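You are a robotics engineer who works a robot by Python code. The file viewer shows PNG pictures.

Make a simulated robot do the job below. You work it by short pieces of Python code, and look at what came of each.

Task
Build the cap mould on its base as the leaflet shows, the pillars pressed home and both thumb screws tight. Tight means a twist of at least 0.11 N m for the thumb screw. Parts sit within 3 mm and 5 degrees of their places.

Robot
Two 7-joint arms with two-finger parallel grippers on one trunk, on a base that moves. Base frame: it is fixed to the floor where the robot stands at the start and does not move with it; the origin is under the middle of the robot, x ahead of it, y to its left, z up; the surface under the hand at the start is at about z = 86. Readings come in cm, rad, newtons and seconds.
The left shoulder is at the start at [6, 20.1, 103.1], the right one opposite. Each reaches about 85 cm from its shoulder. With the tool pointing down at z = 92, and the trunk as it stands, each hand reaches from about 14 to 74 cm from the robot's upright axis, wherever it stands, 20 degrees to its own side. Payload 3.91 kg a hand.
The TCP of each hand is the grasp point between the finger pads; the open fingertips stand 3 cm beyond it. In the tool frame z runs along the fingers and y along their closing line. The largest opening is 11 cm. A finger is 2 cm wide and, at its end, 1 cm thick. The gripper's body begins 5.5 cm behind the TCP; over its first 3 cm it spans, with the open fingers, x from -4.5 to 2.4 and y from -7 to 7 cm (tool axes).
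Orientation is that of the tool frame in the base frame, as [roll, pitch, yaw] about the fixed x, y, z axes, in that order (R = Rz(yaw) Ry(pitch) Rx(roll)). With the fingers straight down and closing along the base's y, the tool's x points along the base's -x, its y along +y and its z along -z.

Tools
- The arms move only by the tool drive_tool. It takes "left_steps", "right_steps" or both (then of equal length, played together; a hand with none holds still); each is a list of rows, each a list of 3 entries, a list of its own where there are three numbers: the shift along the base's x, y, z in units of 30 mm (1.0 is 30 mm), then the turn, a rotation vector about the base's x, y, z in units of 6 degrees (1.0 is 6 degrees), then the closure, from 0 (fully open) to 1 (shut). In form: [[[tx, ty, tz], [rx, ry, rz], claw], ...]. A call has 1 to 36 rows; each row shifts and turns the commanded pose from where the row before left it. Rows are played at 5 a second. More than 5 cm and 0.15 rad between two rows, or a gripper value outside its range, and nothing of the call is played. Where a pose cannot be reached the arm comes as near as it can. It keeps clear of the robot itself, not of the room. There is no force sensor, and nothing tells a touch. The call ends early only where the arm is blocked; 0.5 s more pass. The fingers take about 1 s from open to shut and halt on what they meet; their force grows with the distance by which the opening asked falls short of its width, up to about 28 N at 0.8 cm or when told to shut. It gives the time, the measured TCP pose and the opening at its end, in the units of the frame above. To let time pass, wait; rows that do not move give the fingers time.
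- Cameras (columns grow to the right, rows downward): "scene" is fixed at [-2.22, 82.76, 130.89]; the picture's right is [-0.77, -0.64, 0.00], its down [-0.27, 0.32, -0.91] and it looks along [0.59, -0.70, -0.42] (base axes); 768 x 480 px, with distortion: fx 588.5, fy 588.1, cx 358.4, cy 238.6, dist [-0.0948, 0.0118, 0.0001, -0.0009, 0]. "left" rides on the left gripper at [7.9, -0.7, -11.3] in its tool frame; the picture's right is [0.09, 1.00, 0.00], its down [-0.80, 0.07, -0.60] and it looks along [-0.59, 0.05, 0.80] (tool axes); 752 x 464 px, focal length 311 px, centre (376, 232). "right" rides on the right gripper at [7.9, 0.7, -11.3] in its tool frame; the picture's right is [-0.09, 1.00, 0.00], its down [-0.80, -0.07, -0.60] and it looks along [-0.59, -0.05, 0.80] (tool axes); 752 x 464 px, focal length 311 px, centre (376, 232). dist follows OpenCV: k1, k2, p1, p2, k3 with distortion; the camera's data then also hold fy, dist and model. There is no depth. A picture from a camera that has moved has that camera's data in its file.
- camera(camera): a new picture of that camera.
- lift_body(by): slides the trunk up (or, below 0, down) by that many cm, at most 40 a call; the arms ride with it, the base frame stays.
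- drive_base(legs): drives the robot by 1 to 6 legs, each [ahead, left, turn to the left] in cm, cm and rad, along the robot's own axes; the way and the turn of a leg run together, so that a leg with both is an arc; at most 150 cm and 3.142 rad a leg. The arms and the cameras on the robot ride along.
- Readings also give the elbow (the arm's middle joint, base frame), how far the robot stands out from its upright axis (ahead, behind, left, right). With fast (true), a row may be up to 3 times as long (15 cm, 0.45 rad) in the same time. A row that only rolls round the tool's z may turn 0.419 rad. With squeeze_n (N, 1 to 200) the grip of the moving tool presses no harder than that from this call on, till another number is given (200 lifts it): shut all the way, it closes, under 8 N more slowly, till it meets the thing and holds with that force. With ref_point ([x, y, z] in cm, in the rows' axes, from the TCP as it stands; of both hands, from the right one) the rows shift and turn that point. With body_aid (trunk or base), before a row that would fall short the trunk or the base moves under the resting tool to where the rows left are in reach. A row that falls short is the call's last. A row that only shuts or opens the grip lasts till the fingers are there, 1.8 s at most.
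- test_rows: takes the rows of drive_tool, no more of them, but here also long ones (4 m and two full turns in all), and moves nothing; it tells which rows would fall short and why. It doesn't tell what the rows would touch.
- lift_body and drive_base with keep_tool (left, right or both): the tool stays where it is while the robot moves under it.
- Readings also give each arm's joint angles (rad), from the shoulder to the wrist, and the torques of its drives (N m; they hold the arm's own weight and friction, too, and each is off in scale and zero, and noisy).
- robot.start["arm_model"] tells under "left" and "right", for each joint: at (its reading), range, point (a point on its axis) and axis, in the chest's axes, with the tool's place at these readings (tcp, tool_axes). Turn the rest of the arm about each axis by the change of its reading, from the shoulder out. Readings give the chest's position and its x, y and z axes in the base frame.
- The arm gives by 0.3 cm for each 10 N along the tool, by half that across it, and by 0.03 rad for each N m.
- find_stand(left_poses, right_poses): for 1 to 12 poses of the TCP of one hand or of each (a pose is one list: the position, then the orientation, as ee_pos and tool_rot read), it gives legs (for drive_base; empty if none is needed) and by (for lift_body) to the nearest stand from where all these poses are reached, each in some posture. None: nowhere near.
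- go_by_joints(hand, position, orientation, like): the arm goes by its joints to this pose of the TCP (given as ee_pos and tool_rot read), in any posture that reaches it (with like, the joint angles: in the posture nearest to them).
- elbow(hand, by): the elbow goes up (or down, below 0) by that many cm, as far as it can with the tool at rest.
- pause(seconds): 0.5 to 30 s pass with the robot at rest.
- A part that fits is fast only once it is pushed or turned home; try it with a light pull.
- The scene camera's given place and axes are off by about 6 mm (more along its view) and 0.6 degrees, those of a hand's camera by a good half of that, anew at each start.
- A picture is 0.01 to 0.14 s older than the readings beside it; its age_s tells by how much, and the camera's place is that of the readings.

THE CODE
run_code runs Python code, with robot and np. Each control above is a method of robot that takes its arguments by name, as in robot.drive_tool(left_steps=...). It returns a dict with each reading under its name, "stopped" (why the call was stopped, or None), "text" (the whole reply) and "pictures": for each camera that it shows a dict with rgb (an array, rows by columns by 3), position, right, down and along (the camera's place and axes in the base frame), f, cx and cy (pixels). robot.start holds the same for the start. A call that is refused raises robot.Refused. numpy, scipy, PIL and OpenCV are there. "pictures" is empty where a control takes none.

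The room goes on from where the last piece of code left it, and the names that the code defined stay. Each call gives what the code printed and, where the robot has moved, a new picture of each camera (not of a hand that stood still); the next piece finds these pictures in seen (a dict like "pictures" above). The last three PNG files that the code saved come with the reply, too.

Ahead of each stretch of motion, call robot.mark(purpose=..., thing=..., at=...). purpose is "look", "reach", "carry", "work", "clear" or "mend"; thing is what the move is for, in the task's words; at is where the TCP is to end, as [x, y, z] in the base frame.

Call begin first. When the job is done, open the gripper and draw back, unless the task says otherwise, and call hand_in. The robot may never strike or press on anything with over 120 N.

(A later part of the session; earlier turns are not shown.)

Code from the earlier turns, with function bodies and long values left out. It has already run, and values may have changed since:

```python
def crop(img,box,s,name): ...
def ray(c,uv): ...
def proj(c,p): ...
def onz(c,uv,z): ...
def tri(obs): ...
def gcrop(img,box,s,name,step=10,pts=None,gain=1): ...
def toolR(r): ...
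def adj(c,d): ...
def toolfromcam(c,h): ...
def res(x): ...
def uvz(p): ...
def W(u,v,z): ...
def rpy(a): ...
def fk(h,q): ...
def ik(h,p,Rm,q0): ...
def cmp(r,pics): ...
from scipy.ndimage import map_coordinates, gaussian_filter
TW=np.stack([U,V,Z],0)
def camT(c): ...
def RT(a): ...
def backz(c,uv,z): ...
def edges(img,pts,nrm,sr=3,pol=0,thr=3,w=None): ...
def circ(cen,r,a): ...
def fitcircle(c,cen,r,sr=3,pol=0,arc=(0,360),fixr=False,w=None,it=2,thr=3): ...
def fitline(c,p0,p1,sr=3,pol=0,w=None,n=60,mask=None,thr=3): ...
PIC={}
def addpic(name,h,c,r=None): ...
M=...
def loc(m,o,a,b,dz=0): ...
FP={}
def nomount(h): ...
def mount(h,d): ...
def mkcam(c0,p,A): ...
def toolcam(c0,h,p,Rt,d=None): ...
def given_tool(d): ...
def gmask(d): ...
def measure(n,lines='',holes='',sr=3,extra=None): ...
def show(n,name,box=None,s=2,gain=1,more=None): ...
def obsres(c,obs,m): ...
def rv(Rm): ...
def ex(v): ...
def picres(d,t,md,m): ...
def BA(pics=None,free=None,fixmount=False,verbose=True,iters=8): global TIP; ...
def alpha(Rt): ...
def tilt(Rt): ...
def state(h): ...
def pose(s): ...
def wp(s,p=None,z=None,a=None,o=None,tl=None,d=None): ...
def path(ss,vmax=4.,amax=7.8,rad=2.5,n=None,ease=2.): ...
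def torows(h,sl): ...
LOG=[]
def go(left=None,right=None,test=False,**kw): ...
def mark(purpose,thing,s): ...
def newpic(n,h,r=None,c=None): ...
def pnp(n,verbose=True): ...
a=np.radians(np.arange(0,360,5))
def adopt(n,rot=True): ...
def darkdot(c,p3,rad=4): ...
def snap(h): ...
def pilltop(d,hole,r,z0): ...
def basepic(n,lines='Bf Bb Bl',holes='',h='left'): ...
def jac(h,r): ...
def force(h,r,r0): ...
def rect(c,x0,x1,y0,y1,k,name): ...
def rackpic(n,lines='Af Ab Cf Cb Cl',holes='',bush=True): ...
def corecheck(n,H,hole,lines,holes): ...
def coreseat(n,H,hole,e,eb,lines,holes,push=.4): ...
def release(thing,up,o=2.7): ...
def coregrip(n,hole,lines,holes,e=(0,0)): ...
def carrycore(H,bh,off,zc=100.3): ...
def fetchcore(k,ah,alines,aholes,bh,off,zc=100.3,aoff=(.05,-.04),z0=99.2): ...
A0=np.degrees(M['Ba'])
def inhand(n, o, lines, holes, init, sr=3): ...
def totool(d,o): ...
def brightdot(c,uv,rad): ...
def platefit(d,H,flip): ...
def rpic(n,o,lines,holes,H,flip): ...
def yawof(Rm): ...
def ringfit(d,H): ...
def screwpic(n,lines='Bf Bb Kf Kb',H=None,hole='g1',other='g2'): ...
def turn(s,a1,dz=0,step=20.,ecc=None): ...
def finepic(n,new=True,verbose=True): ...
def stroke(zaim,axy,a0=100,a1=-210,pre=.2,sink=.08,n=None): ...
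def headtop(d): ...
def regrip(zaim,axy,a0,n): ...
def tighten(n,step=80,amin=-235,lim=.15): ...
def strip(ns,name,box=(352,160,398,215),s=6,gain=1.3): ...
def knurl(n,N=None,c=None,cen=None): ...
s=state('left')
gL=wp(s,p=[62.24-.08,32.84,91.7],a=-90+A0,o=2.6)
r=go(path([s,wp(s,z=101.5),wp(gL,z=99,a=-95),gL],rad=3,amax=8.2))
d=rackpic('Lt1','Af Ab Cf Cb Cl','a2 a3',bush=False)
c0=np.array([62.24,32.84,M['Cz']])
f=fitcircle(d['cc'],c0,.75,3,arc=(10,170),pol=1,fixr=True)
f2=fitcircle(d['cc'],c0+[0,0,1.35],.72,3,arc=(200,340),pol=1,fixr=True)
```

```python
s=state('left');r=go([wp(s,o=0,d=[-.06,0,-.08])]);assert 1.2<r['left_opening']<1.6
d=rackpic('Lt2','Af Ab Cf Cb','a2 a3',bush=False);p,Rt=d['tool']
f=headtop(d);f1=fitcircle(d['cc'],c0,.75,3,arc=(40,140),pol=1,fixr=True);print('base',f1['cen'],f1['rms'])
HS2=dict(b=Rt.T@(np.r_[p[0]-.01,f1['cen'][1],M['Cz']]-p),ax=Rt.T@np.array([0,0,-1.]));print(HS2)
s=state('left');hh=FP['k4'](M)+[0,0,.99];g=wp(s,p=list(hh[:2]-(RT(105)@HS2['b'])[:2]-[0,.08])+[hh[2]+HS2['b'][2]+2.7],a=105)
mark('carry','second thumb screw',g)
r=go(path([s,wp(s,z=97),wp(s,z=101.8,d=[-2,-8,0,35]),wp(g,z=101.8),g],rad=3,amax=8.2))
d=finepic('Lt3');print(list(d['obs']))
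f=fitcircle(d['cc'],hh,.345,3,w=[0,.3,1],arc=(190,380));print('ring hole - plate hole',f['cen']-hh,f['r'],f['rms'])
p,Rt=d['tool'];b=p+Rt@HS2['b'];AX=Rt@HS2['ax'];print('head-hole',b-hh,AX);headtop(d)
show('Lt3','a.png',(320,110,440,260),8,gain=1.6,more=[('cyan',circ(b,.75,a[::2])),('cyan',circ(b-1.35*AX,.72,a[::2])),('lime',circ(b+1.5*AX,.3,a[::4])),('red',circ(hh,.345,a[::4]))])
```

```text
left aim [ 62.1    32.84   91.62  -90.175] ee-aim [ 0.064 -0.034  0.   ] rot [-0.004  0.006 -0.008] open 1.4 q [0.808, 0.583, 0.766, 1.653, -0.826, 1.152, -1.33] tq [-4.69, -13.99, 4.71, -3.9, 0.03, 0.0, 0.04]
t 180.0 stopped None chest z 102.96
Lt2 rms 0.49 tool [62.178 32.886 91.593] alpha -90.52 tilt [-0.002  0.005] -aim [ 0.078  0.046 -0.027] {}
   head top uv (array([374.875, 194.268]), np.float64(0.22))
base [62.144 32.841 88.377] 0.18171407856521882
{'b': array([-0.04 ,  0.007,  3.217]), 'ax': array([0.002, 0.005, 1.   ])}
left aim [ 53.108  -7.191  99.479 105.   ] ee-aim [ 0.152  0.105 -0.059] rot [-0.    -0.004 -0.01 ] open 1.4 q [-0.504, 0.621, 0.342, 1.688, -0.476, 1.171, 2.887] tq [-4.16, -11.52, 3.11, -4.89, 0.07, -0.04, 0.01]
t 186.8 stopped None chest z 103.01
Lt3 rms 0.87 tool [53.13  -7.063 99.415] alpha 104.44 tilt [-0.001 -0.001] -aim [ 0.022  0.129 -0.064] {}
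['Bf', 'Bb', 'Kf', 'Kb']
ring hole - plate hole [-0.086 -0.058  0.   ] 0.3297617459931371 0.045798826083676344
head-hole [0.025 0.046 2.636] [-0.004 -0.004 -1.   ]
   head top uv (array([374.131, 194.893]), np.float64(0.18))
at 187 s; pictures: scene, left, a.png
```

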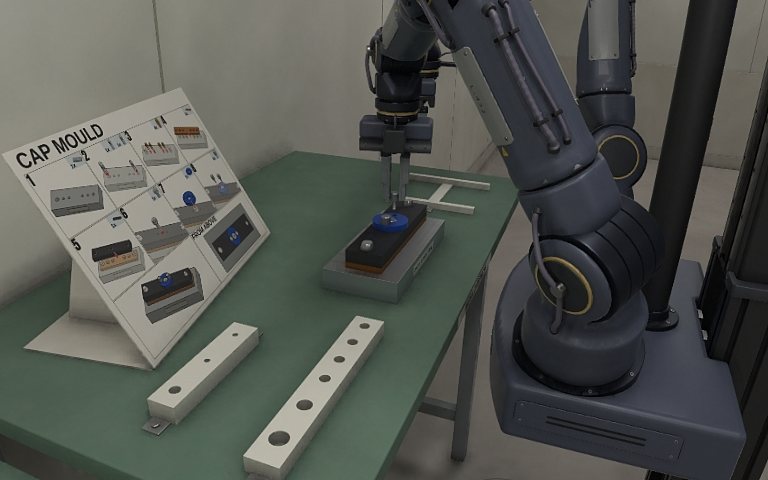

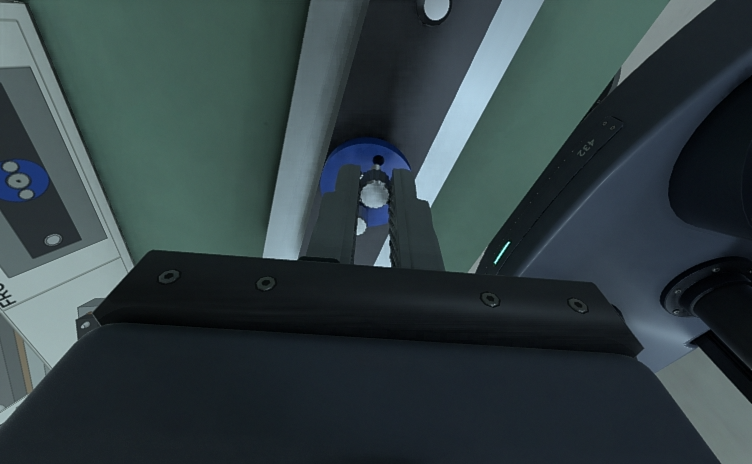

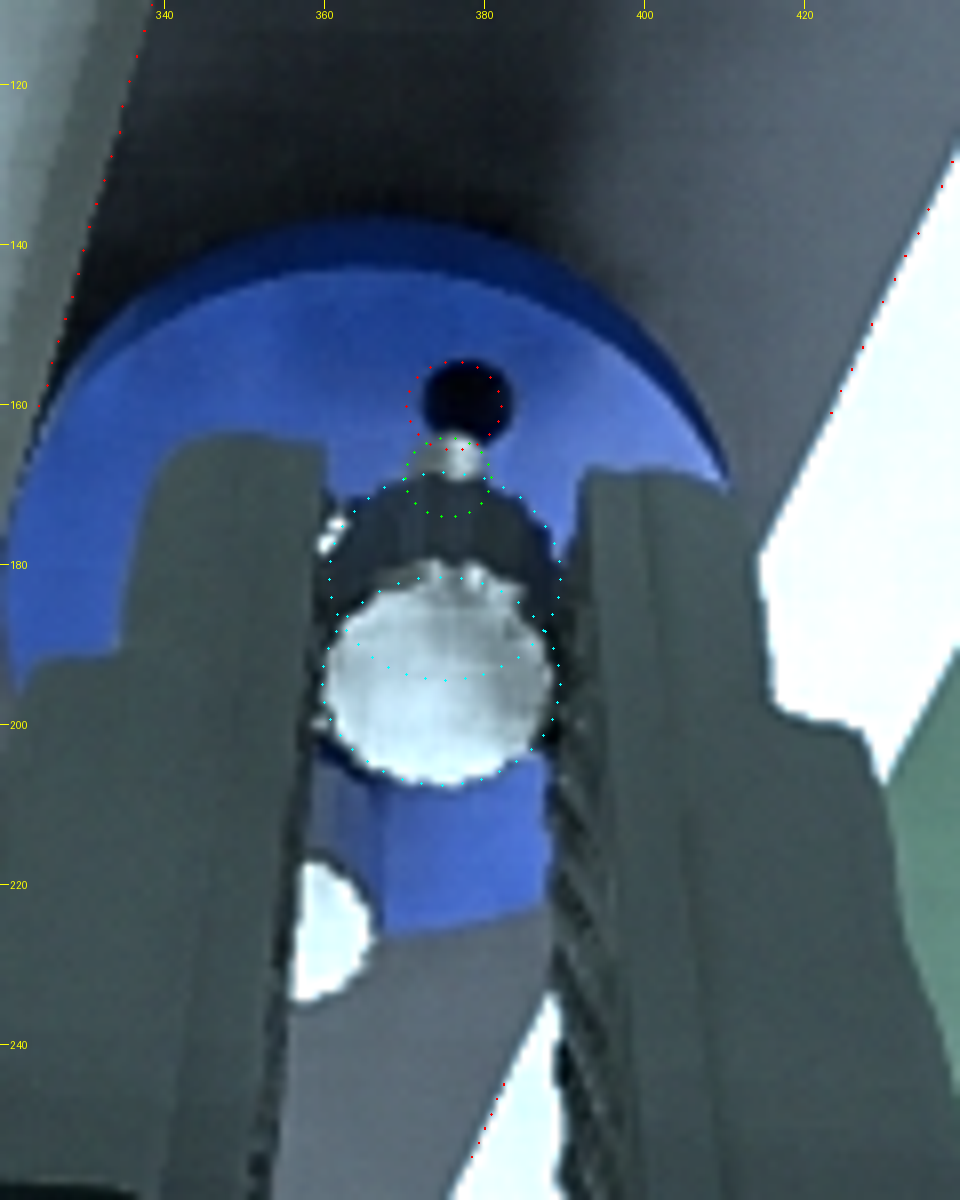

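```python
d=PIC['Lt3'];q=proj(d['cc'],FP['m'](M));d['obs']['m']=dict(uv=brightdot(d['c'],q,12),sig=.5)
f=fitcircle(d['cc'],FP['t6'](M),.55,3,pol=-1,arc=(20,190),fixr=True);print(f['cen']-FP['t6'](M));f['sig']=.3;d['obs']['t6']=f
K0={k:M[k] for k in('Ku','Kv','Ka')}
BA(['Lt3'],free=['Ku','Ka'],fixmount=True,verbose=False,iters=4);print({k:M[k]-K0[k] for k in K0});pnp('Lt3')
hh=FP['k4'](M)+[0,0,.99];f=fitcircle(d['cc'],hh,.345,3,w=[0,.3,1],arc=(190,380),fixr=True);gh=f['cen'];print('ring hole - plate hole',gh-hh,f['rms'])
p,Rt=d['tool'];b=p+Rt@HS2['b'];AX=Rt@HS2['ax'];print('tip-ring hole',b+1.5*AX-gh,'tip-plate hole',b+1.5*AX-hh)
```

```text
[ 0.003 -0.029  0.   ]
{'Ku': np.float64(-0.0411342408161417), 'Kv': np.float64(0.0), 'Ka': np.float64(0.0018892896140566746)}
Lt3 rms 3.45 tool [53.11  -7.023 99.376] alpha 104.65 tilt [-0.001  0.002] -aim [ 0.003  0.168 -0.103] {'Bb': [-1.4, -3.2], 'm': [8.7, 13.2]}
ring hole - plate hole [-0.078 -0.018  0.   ] 0.09150887782718936
tip-ring hole [0.104 0.095 1.097] tip-plate hole [0.026 0.078 1.097]
at 187 s; pictures: none, as the robot has not moved
```

```python
d['obs'].pop('m');M.update(K0);BA(['Lt3'],free=['Ku','Ka'],fixmount=True,verbose=False,iters=4);print({k:M[k]-K0[k] for k in K0});pnp('Lt3')
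hh=FP['k4'](M)+[0,0,.99];f=fitcircle(d['cc'],hh,.345,3,w=[0,.3,1],arc=(190,380),fixr=True);gh=f['cen'];print('ring hole - plate hole',gh-hh,f['rms'])
p,Rt=d['tool'];b=p+Rt@HS2['b'];AX=Rt@HS2['ax'];print('tip-ring hole',b+1.5*AX-gh,'tip-plate hole',b+1.5*AX-hh)
```

```text
{'Ku': np.float64(-0.02930654683946443), 'Kv': np.float64(0.0), 'Ka': np.float64(5.8717469368122725e-05)}
Lt3 rms 0.66 tool [53.107 -7.037 99.42 ] alpha 104.45 tilt [-0.001 -0.002] -aim [-0.     0.154 -0.059] {}
ring hole - plate hole [-0.078 -0.01   0.   ] 0.08947897210817662
tip-ring hole [0.108 0.077 1.141] tip-plate hole [0.03  0.067 1.141]
at 187 s; pictures: none, as the robot has not moved
```

```python
s=state('left');g=wp(s,d=[-.075,-.08,-2.55]);r0=LOG[-1]
mark('work','second thumb screw',g)
r=go(path([s,wp(g,z=s[2]-.7),g],n=9,ease=1,rad=.3));print('force',force('left',r,r0)[:3])
d=finepic('Lt4');headtop(d);p,Rt=d['tool'];b=p+Rt@HS2['b'];print('head-hole',b-hh)
gcrop(snap('right')['rgb'],(630,130,752,240),8,'b.png',gain=1.6)
```

```text
left aim [ 53.033  -7.271  96.929 105.   ] ee-aim [0.081 0.221 0.241] rot [ 0.002 -0.002 -0.01 ] open 1.4 q [-0.531, 0.653, 0.288, 1.721, -0.478, 1.1, 2.89] tq [-4.45, -8.35, 2.72, -3.71, 0.24, -0.83, 0.05]
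t 188.7 stopped None chest z 103.2
force [ 1.001 -3.802 -8.527]
Lt4 rms 0.76 tool [53.039 -7.055 97.175] alpha 104.48 tilt [ 0.002 -0.002] -aim [0.007 0.216 0.246] {}
   head top uv (array([374.488, 194.77 ]), np.float64(0.3))
head-hole [-0.033  0.063  0.396]
at 189 s; pictures: scene, left, b.png
```

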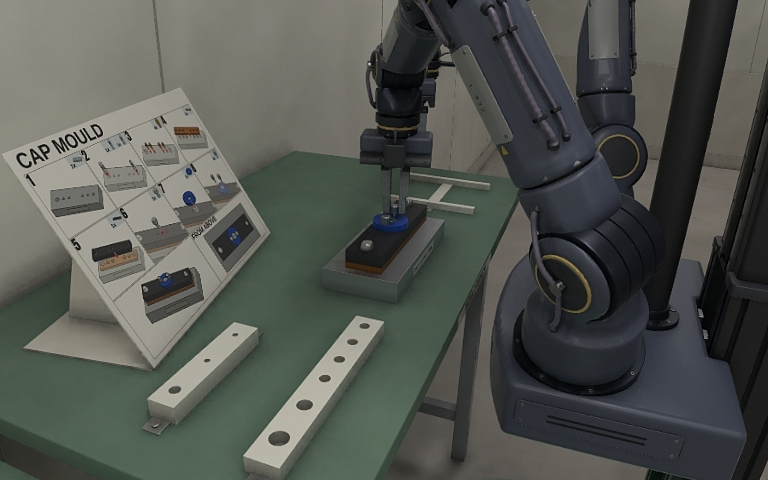

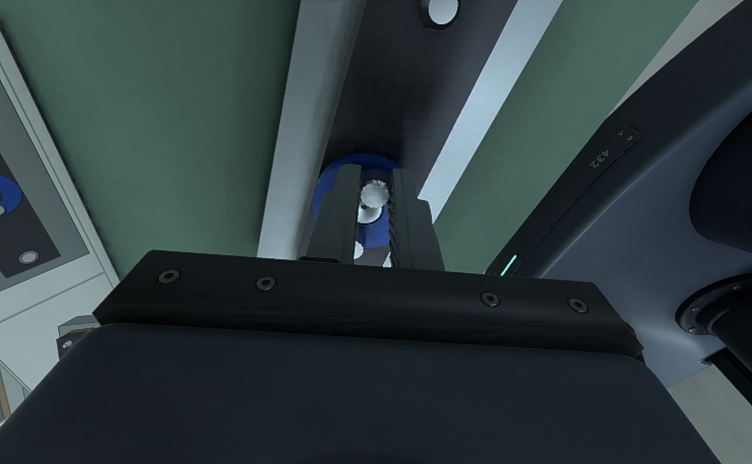

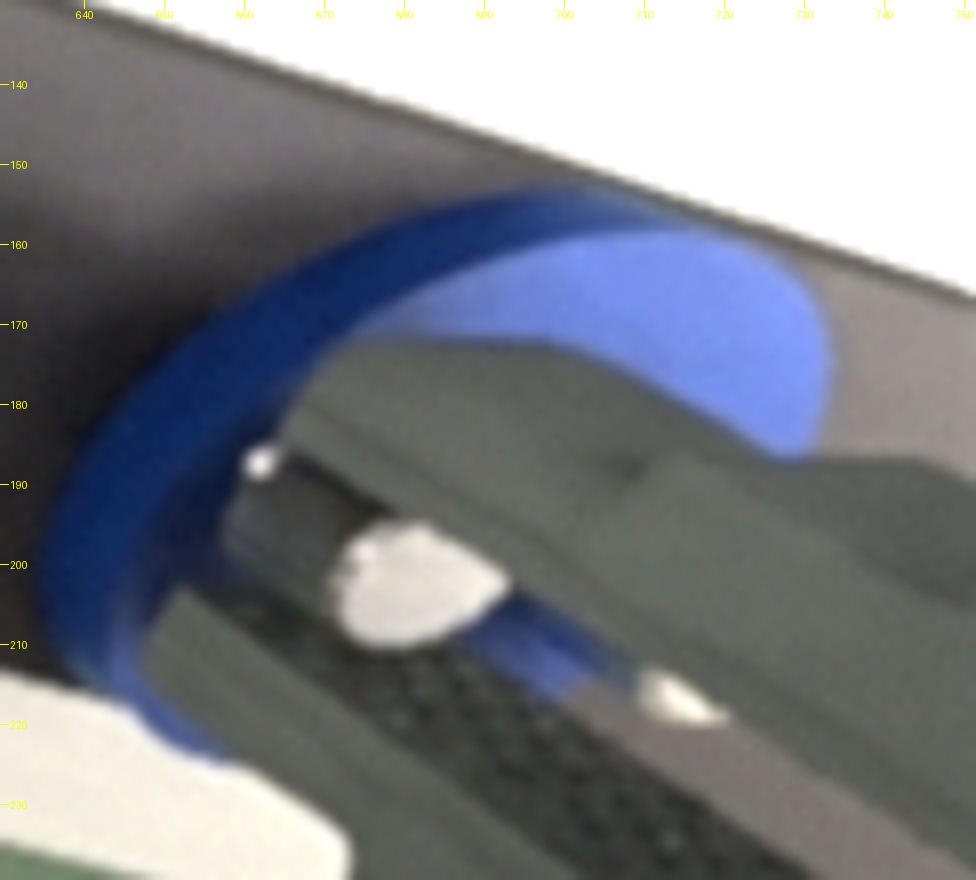

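```python
s=state('left');s1=wp(s,p=[53.04,-7.2]);mark('work','second thumb screw',s)
rows=turn(s1,-248,dz=-.08,ecc=HS2['b'],step=22);go([s1]+rows,test=True)
r=go([s1]+rows);print('elbow',TW@np.array(r['left_elbow']))
d=finepic('Lt5');headtop(d)
```

```text
19 every row is in reach
left aim [  53.044   -7.198   96.849 -248.   ] ee-aim [0.206 0.114 0.191] rot [ 0.002 -0.001  0.002] open 1.4 q [0.059, 1.176, 1.361, 1.721, -1.203, 1.672, -2.758] tq [-4.57, -12.08, 5.27, -1.5, -0.22, 0.04, 0.04]
t 192.9 stopped None chest z 103.08
elbow [ 52.539  23.808 114.78 ]
Lt5 rms 0.70 tool [53.072 -7.099 97.07 ] alpha 112.22 tilt [0.002 0.001] -aim [0.028 0.099 0.221] {}
   head top uv (array([374.693, 194.417]), np.float64(0.22))
at 193 s; pictures: scene, left
```

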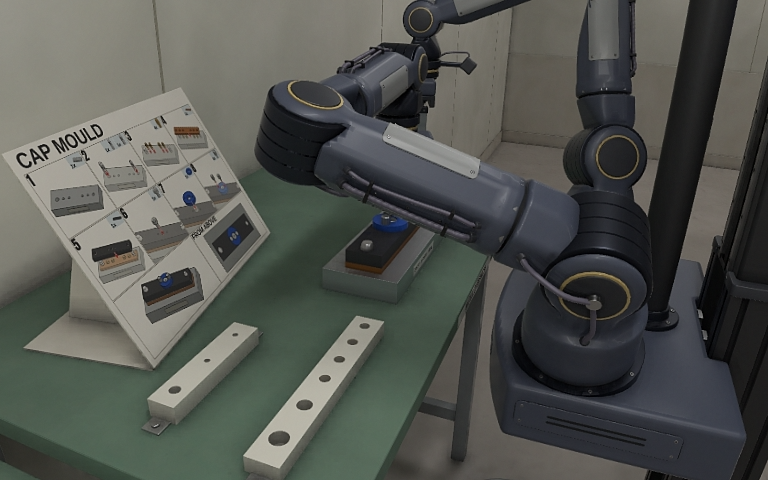

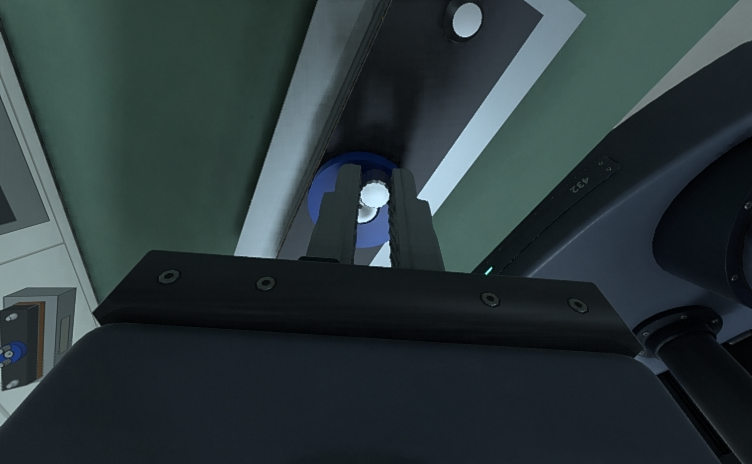

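```python
d=stroke(97.12,[53.04,-7.2],a0=108,a1=-248,pre=.1,sink=.1,n='Lt6');print('elbow',TW@np.array(LOG[-1]['left_elbow']))
assert LOG[-1]['left_elbow'][2]>108
d=stroke(97.02,[53.04,-7.2],a0=108,a1=-248,pre=.1,sink=.1,n='Lt7');print('elbow',TW@np.array(LOG[-1]['left_elbow']))
for n in['Lt4','Lt5','Lt6g','Lt6','Lt7g','Lt7']:
    F,al,f=knurl(n);o,dr=ray(PIC[n]['cc'],f['uv']);ax_=np.array([53.06,-7.06]);t=(ax_-o[:2])@dr[:2]/(dr[:2]@dr[:2]);print(n,o+t*dr)
```

```text
left aim [ 53.04  -7.2   97.12 108.  ] ee-aim [-0.058  0.097  0.12 ] rot [ 0.004  0.001 -0.006] open 1.39 q [-0.546, 0.651, 0.265, 1.717, -0.461, 1.1, 2.93] tq [-3.77, -11.46, 2.42, -5.26, -0.18, -0.06, -0.02]
t 198.3 stopped None chest z 103.14
Lt6g rms 0.86 tool [53.048 -7.111 97.161] alpha 107.61 tilt [0.004 0.001] -aim [0.008 0.089 0.041] {}
   head top uv (array([374.521, 193.808]), np.float64(0.29))
left aim [  53.04    -7.2     96.907 -248.   ] ee-aim [0.113 0.042 0.243] rot [-0.002  0.002 -0.006] open 1.39 q [0.059, 1.168, 1.351, 1.721, -1.194, 1.66, -2.77] tq [-4.15, -12.53, 5.14, -2.15, -0.59, 0.09, -0.01]
t 202.3 stopped None chest z 102.91
Lt6 rms 0.49 tool [53.086 -7.118 97.084] alpha 111.75 tilt [-0.002  0.002] -aim [0.046 0.082 0.177] {}
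   head top uv (array([374.764, 193.958]), np.float64(0.21))
elbow [ 52.696  23.937 114.94 ]
left aim [ 53.04  -7.2   97.02 108.  ] ee-aim [ 0.07  -0.028 -0.15 ] rot [ 0.002  0.003 -0.004] open 1.41 q [-0.567, 0.649, 0.232, 1.719, -0.443, 1.087, 2.918] tq [-3.9, -11.7, 2.81, -5.33, -0.05, 0.0, -0.03]
t 207.8 stopped None chest z 103.09
Lt7g rms 0.86 tool [53.049 -7.196 96.951] alpha 107.77 tilt [0.003 0.002] -aim [ 0.009  0.004 -0.069] {}
   head top uv (array([374.424, 194.839]), np.float64(0.2))
left aim [  53.04    -7.2     96.807 -248.   ] ee-aim [0.122 0.103 0.123] rot [ 0.002 -0.001 -0.008] open 1.41 q [0.056, 1.155, 1.328, 1.726, -1.187, 1.637, -2.777] tq [-3.96, -12.58, 5.11, -2.62, -0.62, 0.16, -0.05]
t 211.8 stopped None chest z 103.2
Lt7 rms 0.54 tool [53.072 -7.11  96.905] alpha 111.60 tilt [ 0.001 -0.   ] -aim [0.032 0.09  0.099] {}
   head top uv (array([374.588, 194.749]), np.float64(0.25))
elbow [ 52.511  24.279 115.38 ]
Lt4 [53.057 -7.061 95.365]
Lt5 [53.058 -7.061 95.158]
Lt6g [53.038 -7.069 95.174]
Lt6 [53.052 -7.064 95.061]
Lt7g [53.006 -7.082 94.916]
Lt7 [53.053 -7.063 94.99 ]
at 212 s; pictures: scene
```

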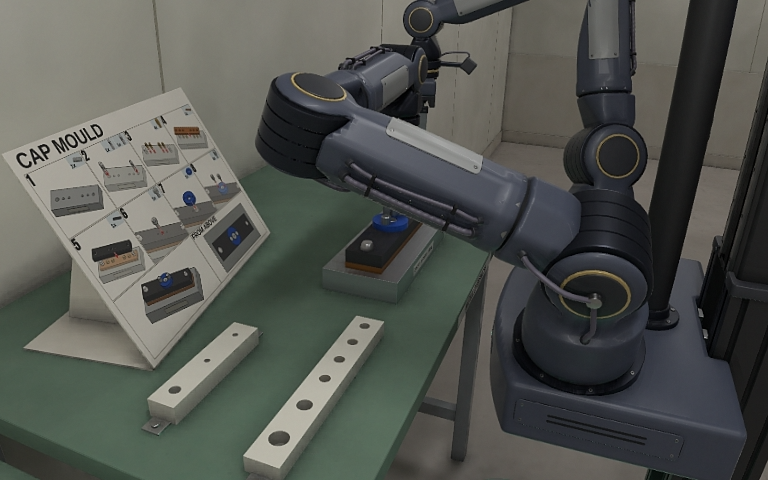

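```python
regrip(96.92,[53.05,-7.17],108,'Lt8g')
s=state('left');rows=turn(s,-240,dz=-.1,step=22);e_=rows[-1];rows+=[wp(e_,a=e_[3]-x_) for x_ in(2.5,4.5,6,7.2,8,8.5)]
r=go(rows);print('TQ7',r['left_joint torques'][6]);d=finepic('Lt8');headtop(d)
for n in['Lt8g','Lt8']:
    F,al,f=knurl(n);o,dr=ray(PIC[n]['cc'],f['uv']);ax_=np.array([53.06,-7.06]);t=(ax_-o[:2])@dr[:2]/(dr[:2]@dr[:2]);print(n,o+t*dr)
strip(['Lt7g','Lt7','Lt8g','Lt8'],'a.png',s=9)
```

```text
left aim [ 53.05  -7.17  96.92 108.  ] ee-aim [ 0.09   0.069 -0.03 ] rot [ 0.002 -0.002 -0.001] open 1.41 q [-0.593, 0.648, 0.197, 1.723, -0.424, 1.075, 2.906] tq [-3.88, -11.61, 2.44, -5.01, -0.13, -0.08, -0.01]
t 217.3 stopped None chest z 103.13
Lt8g rms 0.87 tool [53.043 -7.145 96.813] alpha 107.94 tilt [ 0.003 -0.001] -aim [-0.007  0.025 -0.107] {}
   head top uv (array([374.449, 195.807]), np.float64(0.26))
left aim [  53.05   -7.17   96.82 -248.5 ] ee-aim [ 0.059  0.037 -0.03 ] rot [ 0.001 -0.    -0.002] open 1.41 q [0.056, 1.147, 1.318, 1.728, -1.18, 1.627, -2.784] tq [-3.96, -13.1, 5.6, -1.8, -0.32, 0.64, -0.08]
t 222.2 stopped None chest z 103.16
TQ7 -0.08
Lt8 rms 0.45 tool [53.083 -7.124 96.735] alpha 111.46 tilt [0.    0.001] -aim [ 0.033  0.046 -0.085] {}
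   head top uv (array([374.579, 195.731]), np.float64(0.24))
Lt8g [53.026 -7.073 94.964]
Lt8 [53.054 -7.063 94.889]
at 222 s; pictures: scene, a.png
```

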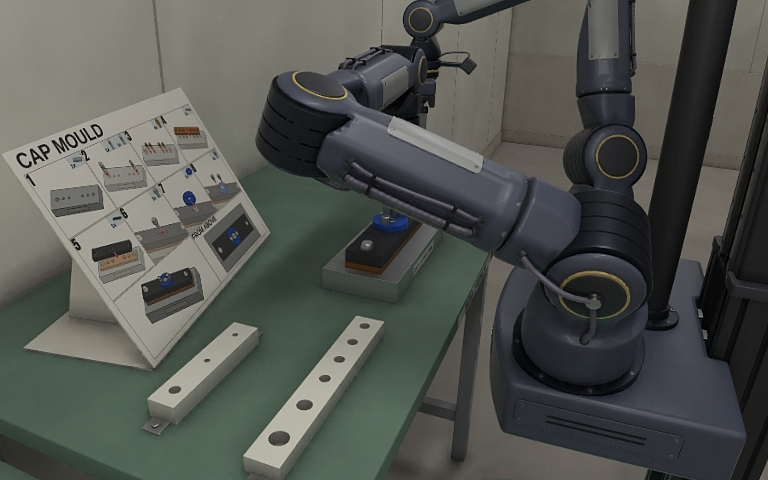

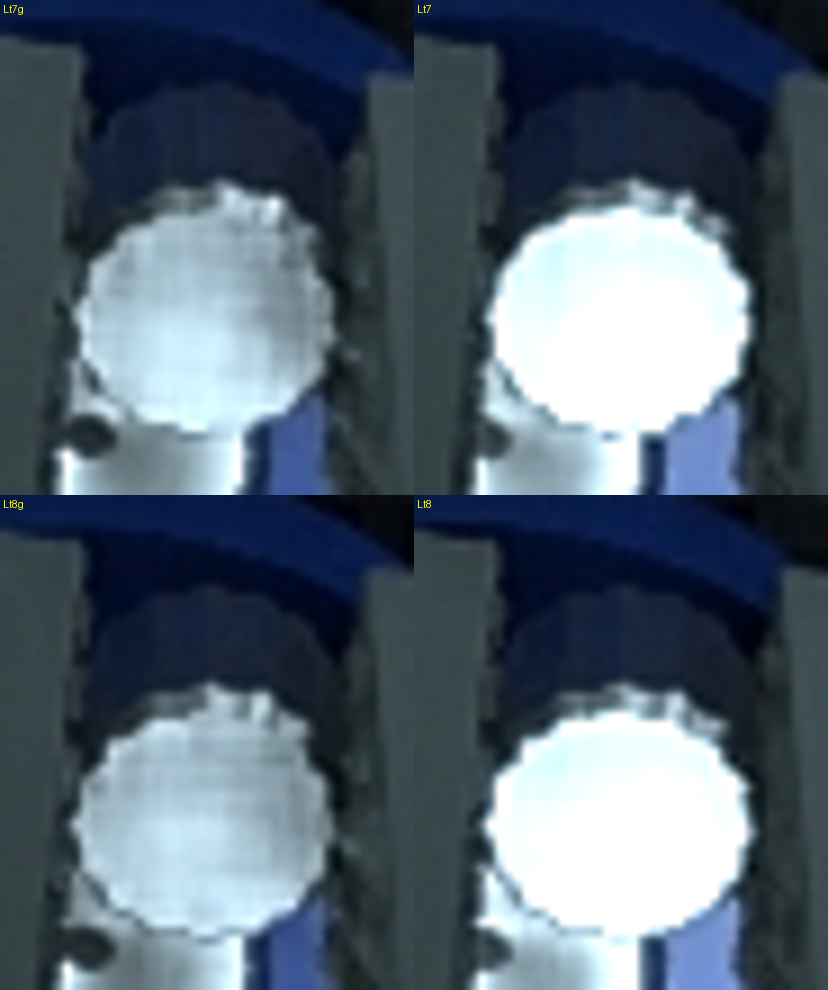

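```python
regrip(96.86,[53.05,-7.16],-120,'Lt9g')
s=state('left');r=go(turn(s,-225,step=15));d=finepic('Lt9');headtop(d)
s=state('left');r=go([wp(s,a=s[3]-x_) for x_ in(1.5,3,4.2,5.2,6,6.5)]);print('TQ7',r['left_joint torques'][6])
d=finepic('Lt10');headtop(d)
for n in['Lt9g','Lt9','Lt10']:
    F,al,f=knurl(n);o,dr=ray(PIC[n]['cc'],f['uv']);ax_=np.array([53.06,-7.06]);t=(ax_-o[:2])@dr[:2]/(dr[:2]@dr[:2]);print(n,o+t*dr)
strip(['Lt9','Lt10'],'a.png',s=10,gain=1.8)
```

```text
left aim [  53.05   -7.16   96.86 -120.  ] ee-aim [ 0.074  0.075 -0.08 ] rot [ 0.001  0.006 -0.01 ] open 1.41 q [-0.068, 0.908, 1.005, 1.721, -0.942, 1.384, -0.689] tq [-4.81, -13.1, 5.38, -4.08, -0.36, -0.37, 0.02]
t 225.3 stopped None chest z 103.07
Lt9g rms 0.52 tool [53.129 -7.066 96.732] alpha -120.45 tilt [0.001 0.006] -aim [ 0.079  0.094 -0.128] {}
   head top uv (array([374.279, 195.668]), np.float64(0.21))
left aim [  53.05   -7.16   96.86 -225.  ] ee-aim [ 0.058  0.059 -0.05 ] rot [-0.003  0.001 -0.005] open 1.41 q [0.042, 1.103, 1.272, 1.728, -1.141, 1.583, -2.396] tq [-4.29, -12.99, 5.42, -2.4, -0.27, 0.49, -0.05]
t 227.3 stopped None chest z 103.12
Lt9 rms 0.72 tool [53.071 -7.127 96.765] alpha 134.87 tilt [-0.  0.] -aim [ 0.021  0.033 -0.095] {}
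   head top uv (array([373.806, 194.871]), np.float64(0.24))
left aim [  53.05   -7.16   96.86 -231.5 ] ee-aim [ 0.068  0.056 -0.05 ] rot [-0.001  0.001  0.002] open 1.41 q [0.047, 1.112, 1.281, 1.726, -1.147, 1.59, -2.501] tq [-5.11, -13.78, 6.34, -3.04, -0.51, 0.33, -0.16]
t 228.6 stopped None chest z 103.1
TQ7 -0.16
Lt10 rms 0.59 tool [53.074 -7.137 96.772] alpha 128.67 tilt [-0.001  0.001] -aim [ 0.024  0.023 -0.088] {}
   head top uv (array([373.628, 195.15 ]), np.float64(0.28))
Lt9g [53.097 -7.079 94.955]
Lt9 [53.046 -7.075 94.854]
Lt10 [53.057 -7.063 94.874]
at 229 s; pictures: scene, left, a.png
```

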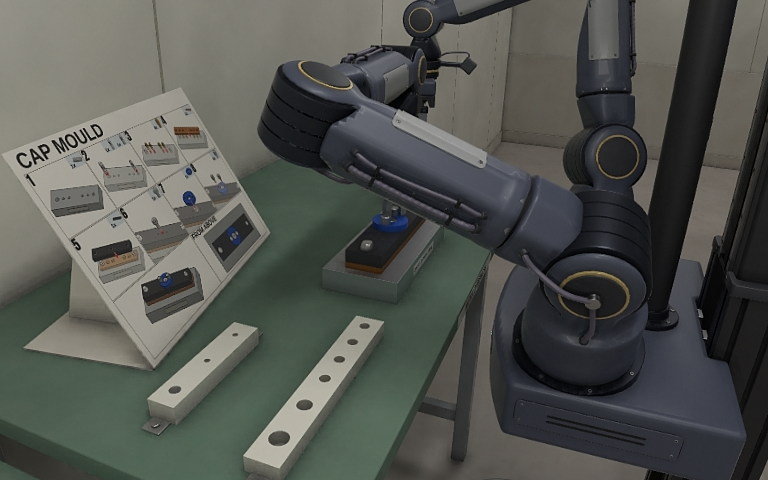

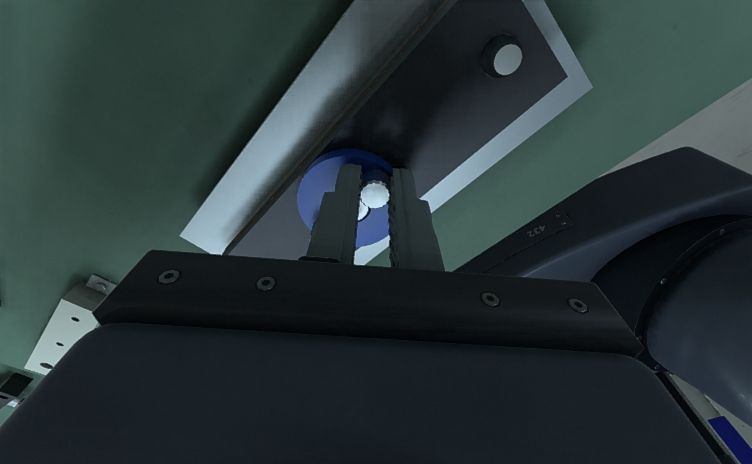

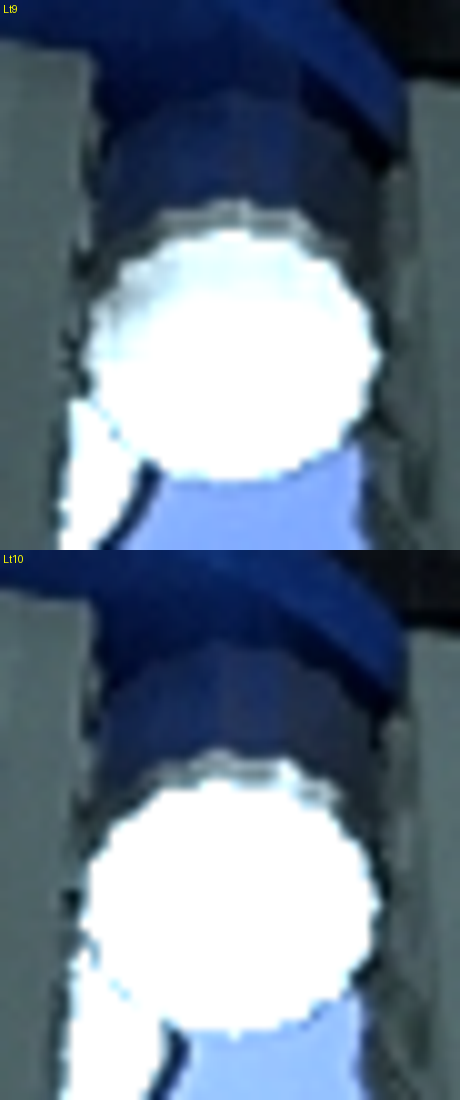

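```python
s=state('left');g=wp(s,p=[54,-3,108],a=-205,o=11);mark('clear','thumb screws',g)
o1=wp(s,o=2.6);go([o1]);s=state('left')
r=go(path([s,wp(s,z=100.5),g],rad=2,ease=1.5))
M.update(K0);d=finepic('Lf');print(list(d['obs']))
dr_=newpic('Rf','right',c=snap('right'));measure('Rf','Bf Bb Br Kf Kb','',sr=5);pnp('Rf')
cL,cR=d['cc'],dr_['cc']
for nm,p3,rr in(('thin pillar',FP['t6'](M),.55),('screw1',FP['k3'](M)+[0,0,2.35],.7),('screw2',FP['k4'](M)+[0,0,2.35],.7)):
    f1,f2=fitcircle(cL,p3,rr,3),fitcircle(cR,p3,rr,3)
    if f1 and f2:q,e=tri([(cL,f1['uv']),(cR,f2['uv'])]);print(nm,q-loc(M,'B',0,0),e)
show('Lf','a.png',(150,0,620,250),3.5,gain=1.6)
gcrop(snap('right')['rgb'],(470,30,752,270),5,'b.png',gain=1.5)
gcrop(snap('scene')['rgb'],(310,180,460,310),8,'c.png',gain=1.6)
```

```text
left aim [  53.05   -7.16   96.86 -231.5 ] ee-aim [ 0.133  0.161 -0.09 ] rot [-0.003  0.002 -0.001] open 2.58 q [0.047, 1.112, 1.281, 1.726, -1.147, 1.59, -2.503] tq [-5.38, -13.91, 6.36, -1.98, 0.11, 0.06, 0.0]
t 229.4 stopped None chest z 103.11
left aim [  54.   -3.  108. -205.] ee-aim [ 0.057  0.246 -0.13 ] rot [-0.002 -0.    -0.009] open 10.98 q [0.086, 0.873, 1.372, 1.581, -0.935, 1.752, -2.225] tq [-5.59, -12.15, 5.18, -3.53, -0.01, 0.06, -0.02]
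t 231.1 stopped None chest z 103.14
Lf rms 1.10 tool [ 54.041  -2.833 107.868] alpha 154.60 tilt [-0.003  0.001] -aim [ 0.041  0.167 -0.132] {'Kl': [-3.2, -3.3]}
['Bf', 'Bb', 'Kf', 'Kb', 'Bl', 'Br', 'Kl', 'Kr', 't1', 't6', 'bd']
Rf rms 3.29 tool [ 55.983 -28.614 102.827] alpha 20.16 tilt [ 0.003 -0.002] -aim [-0.017 -0.114 -0.173] {'Kf': [-11.0, -10.1]}
thin pillar [-0.011 -9.816  4.062] [array([ 0.1, -0.2]), array([ 0.2, -0.1])]
screw1 [0.014 1.982 5.411] [array([ 0. , -0.1]), array([ 0.1, -0. ])]
screw2 [ 0.007 -2.015  5.422] [array([ 0. , -0.1]), array([ 0.1, -0. ])]
at 231 s; pictures: scene, left, a.png, b.png, c.png
```

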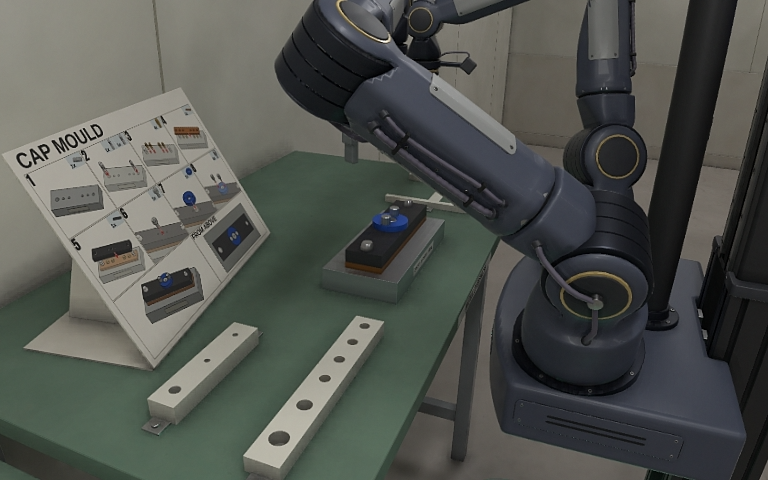

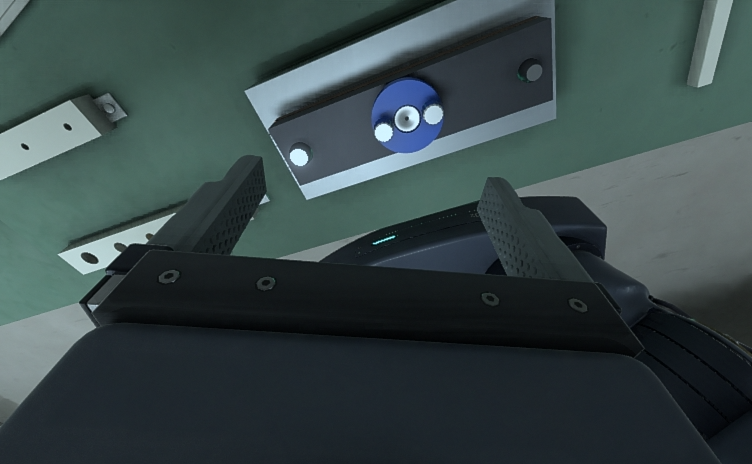

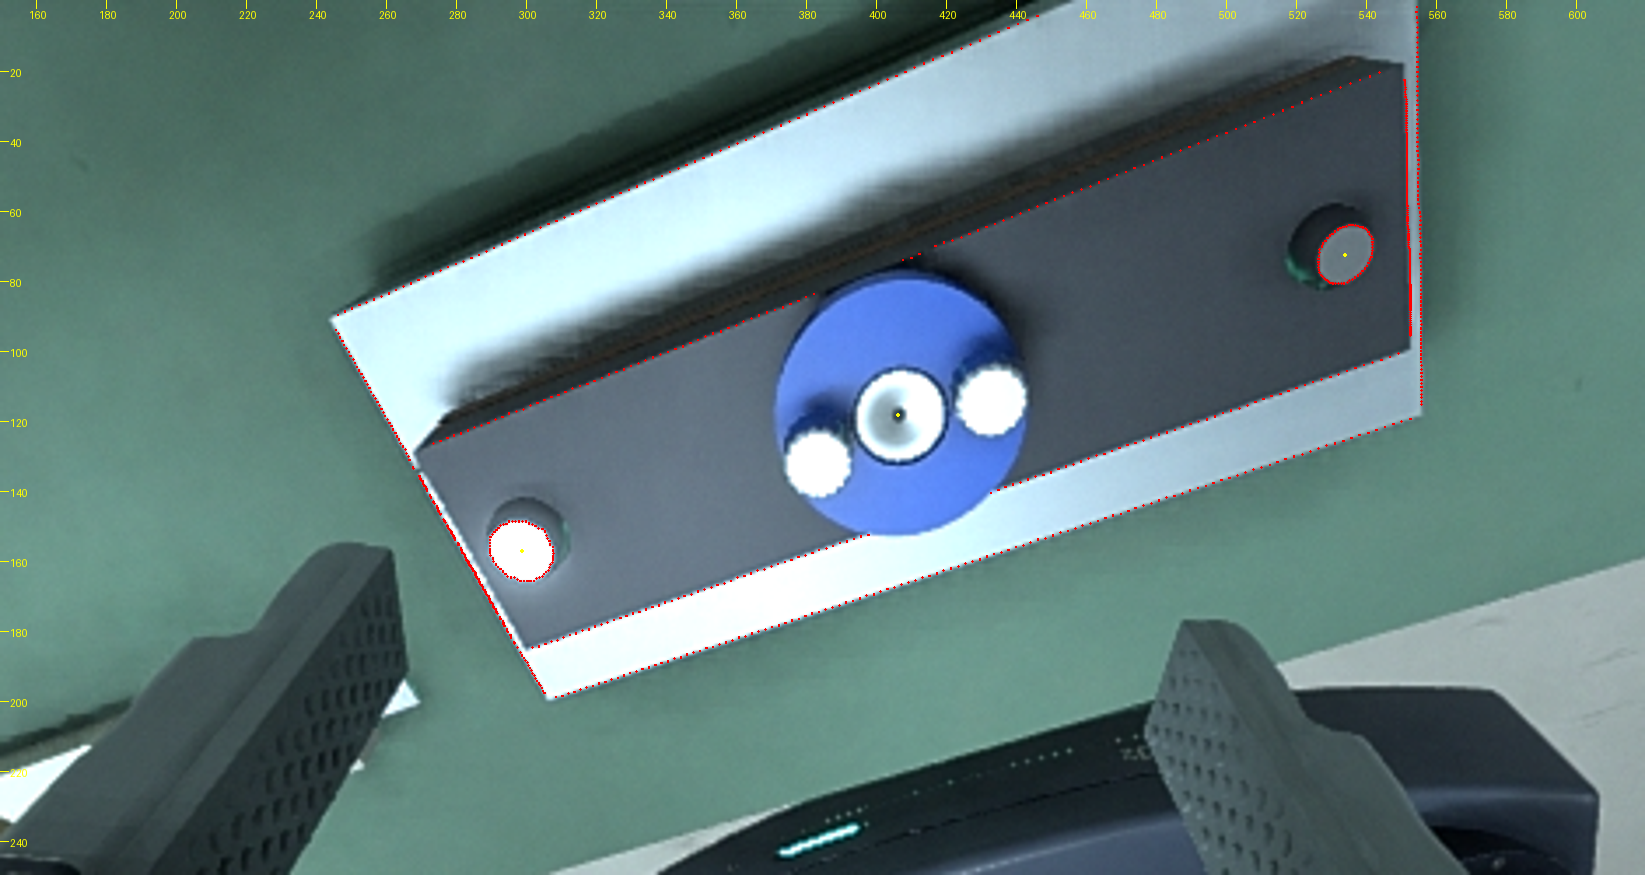

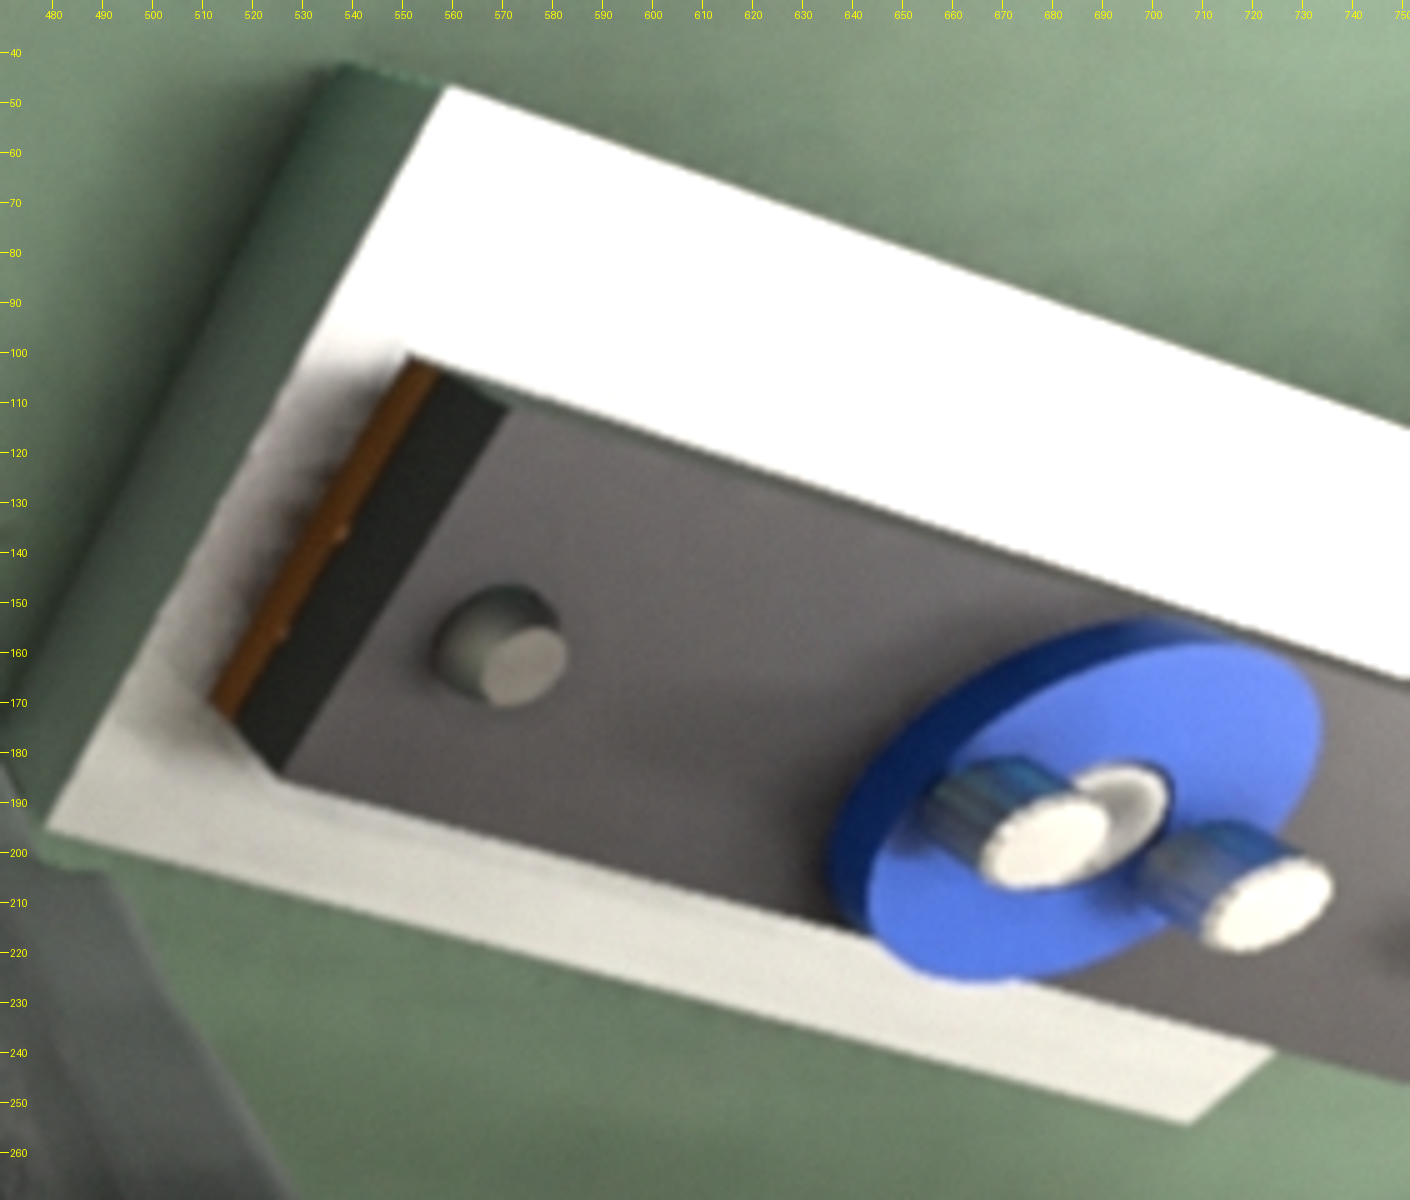

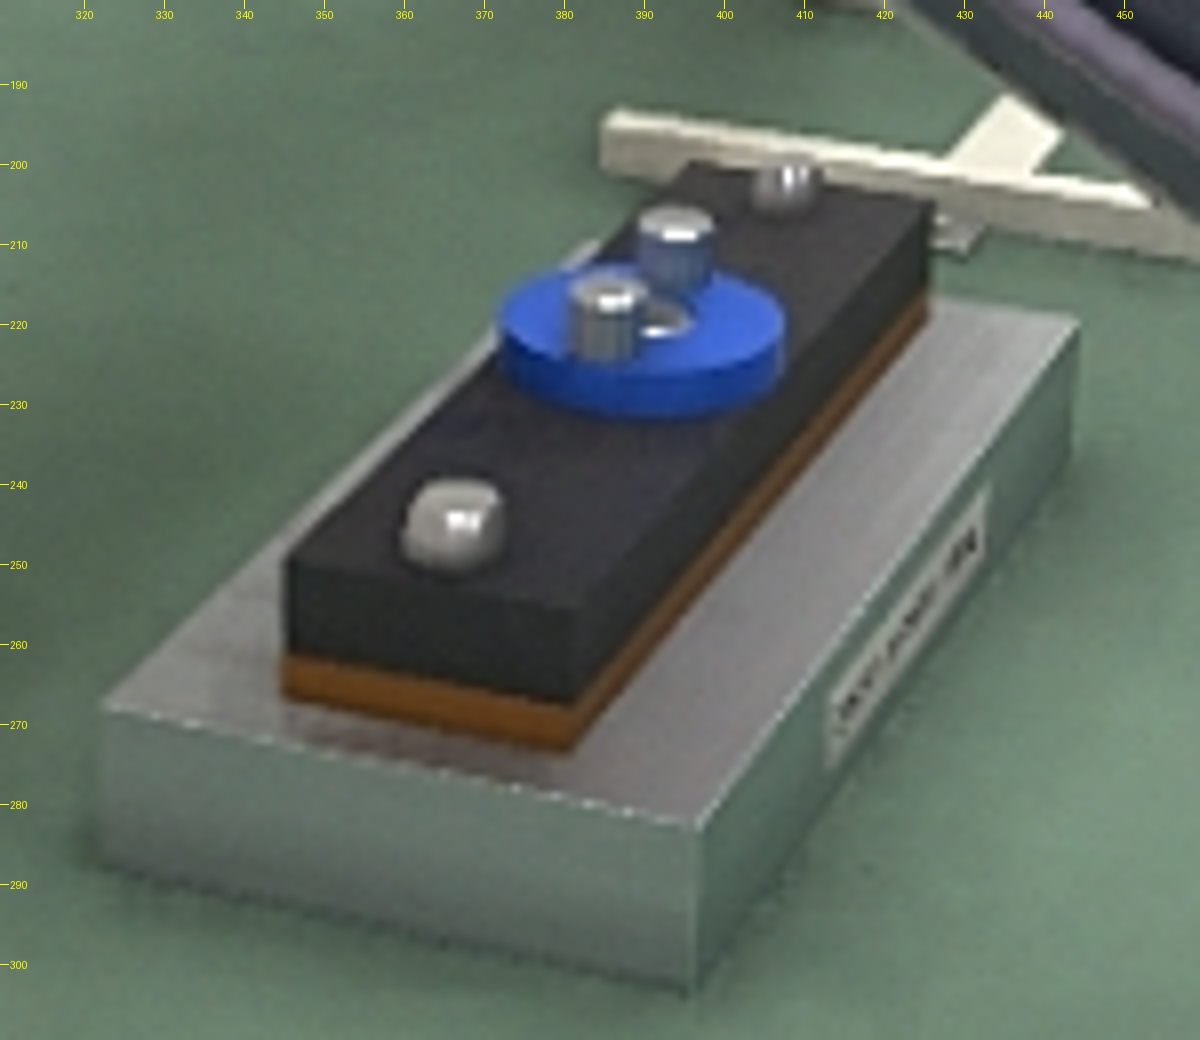

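Request:
hand_in()

```text
Handed in.
```

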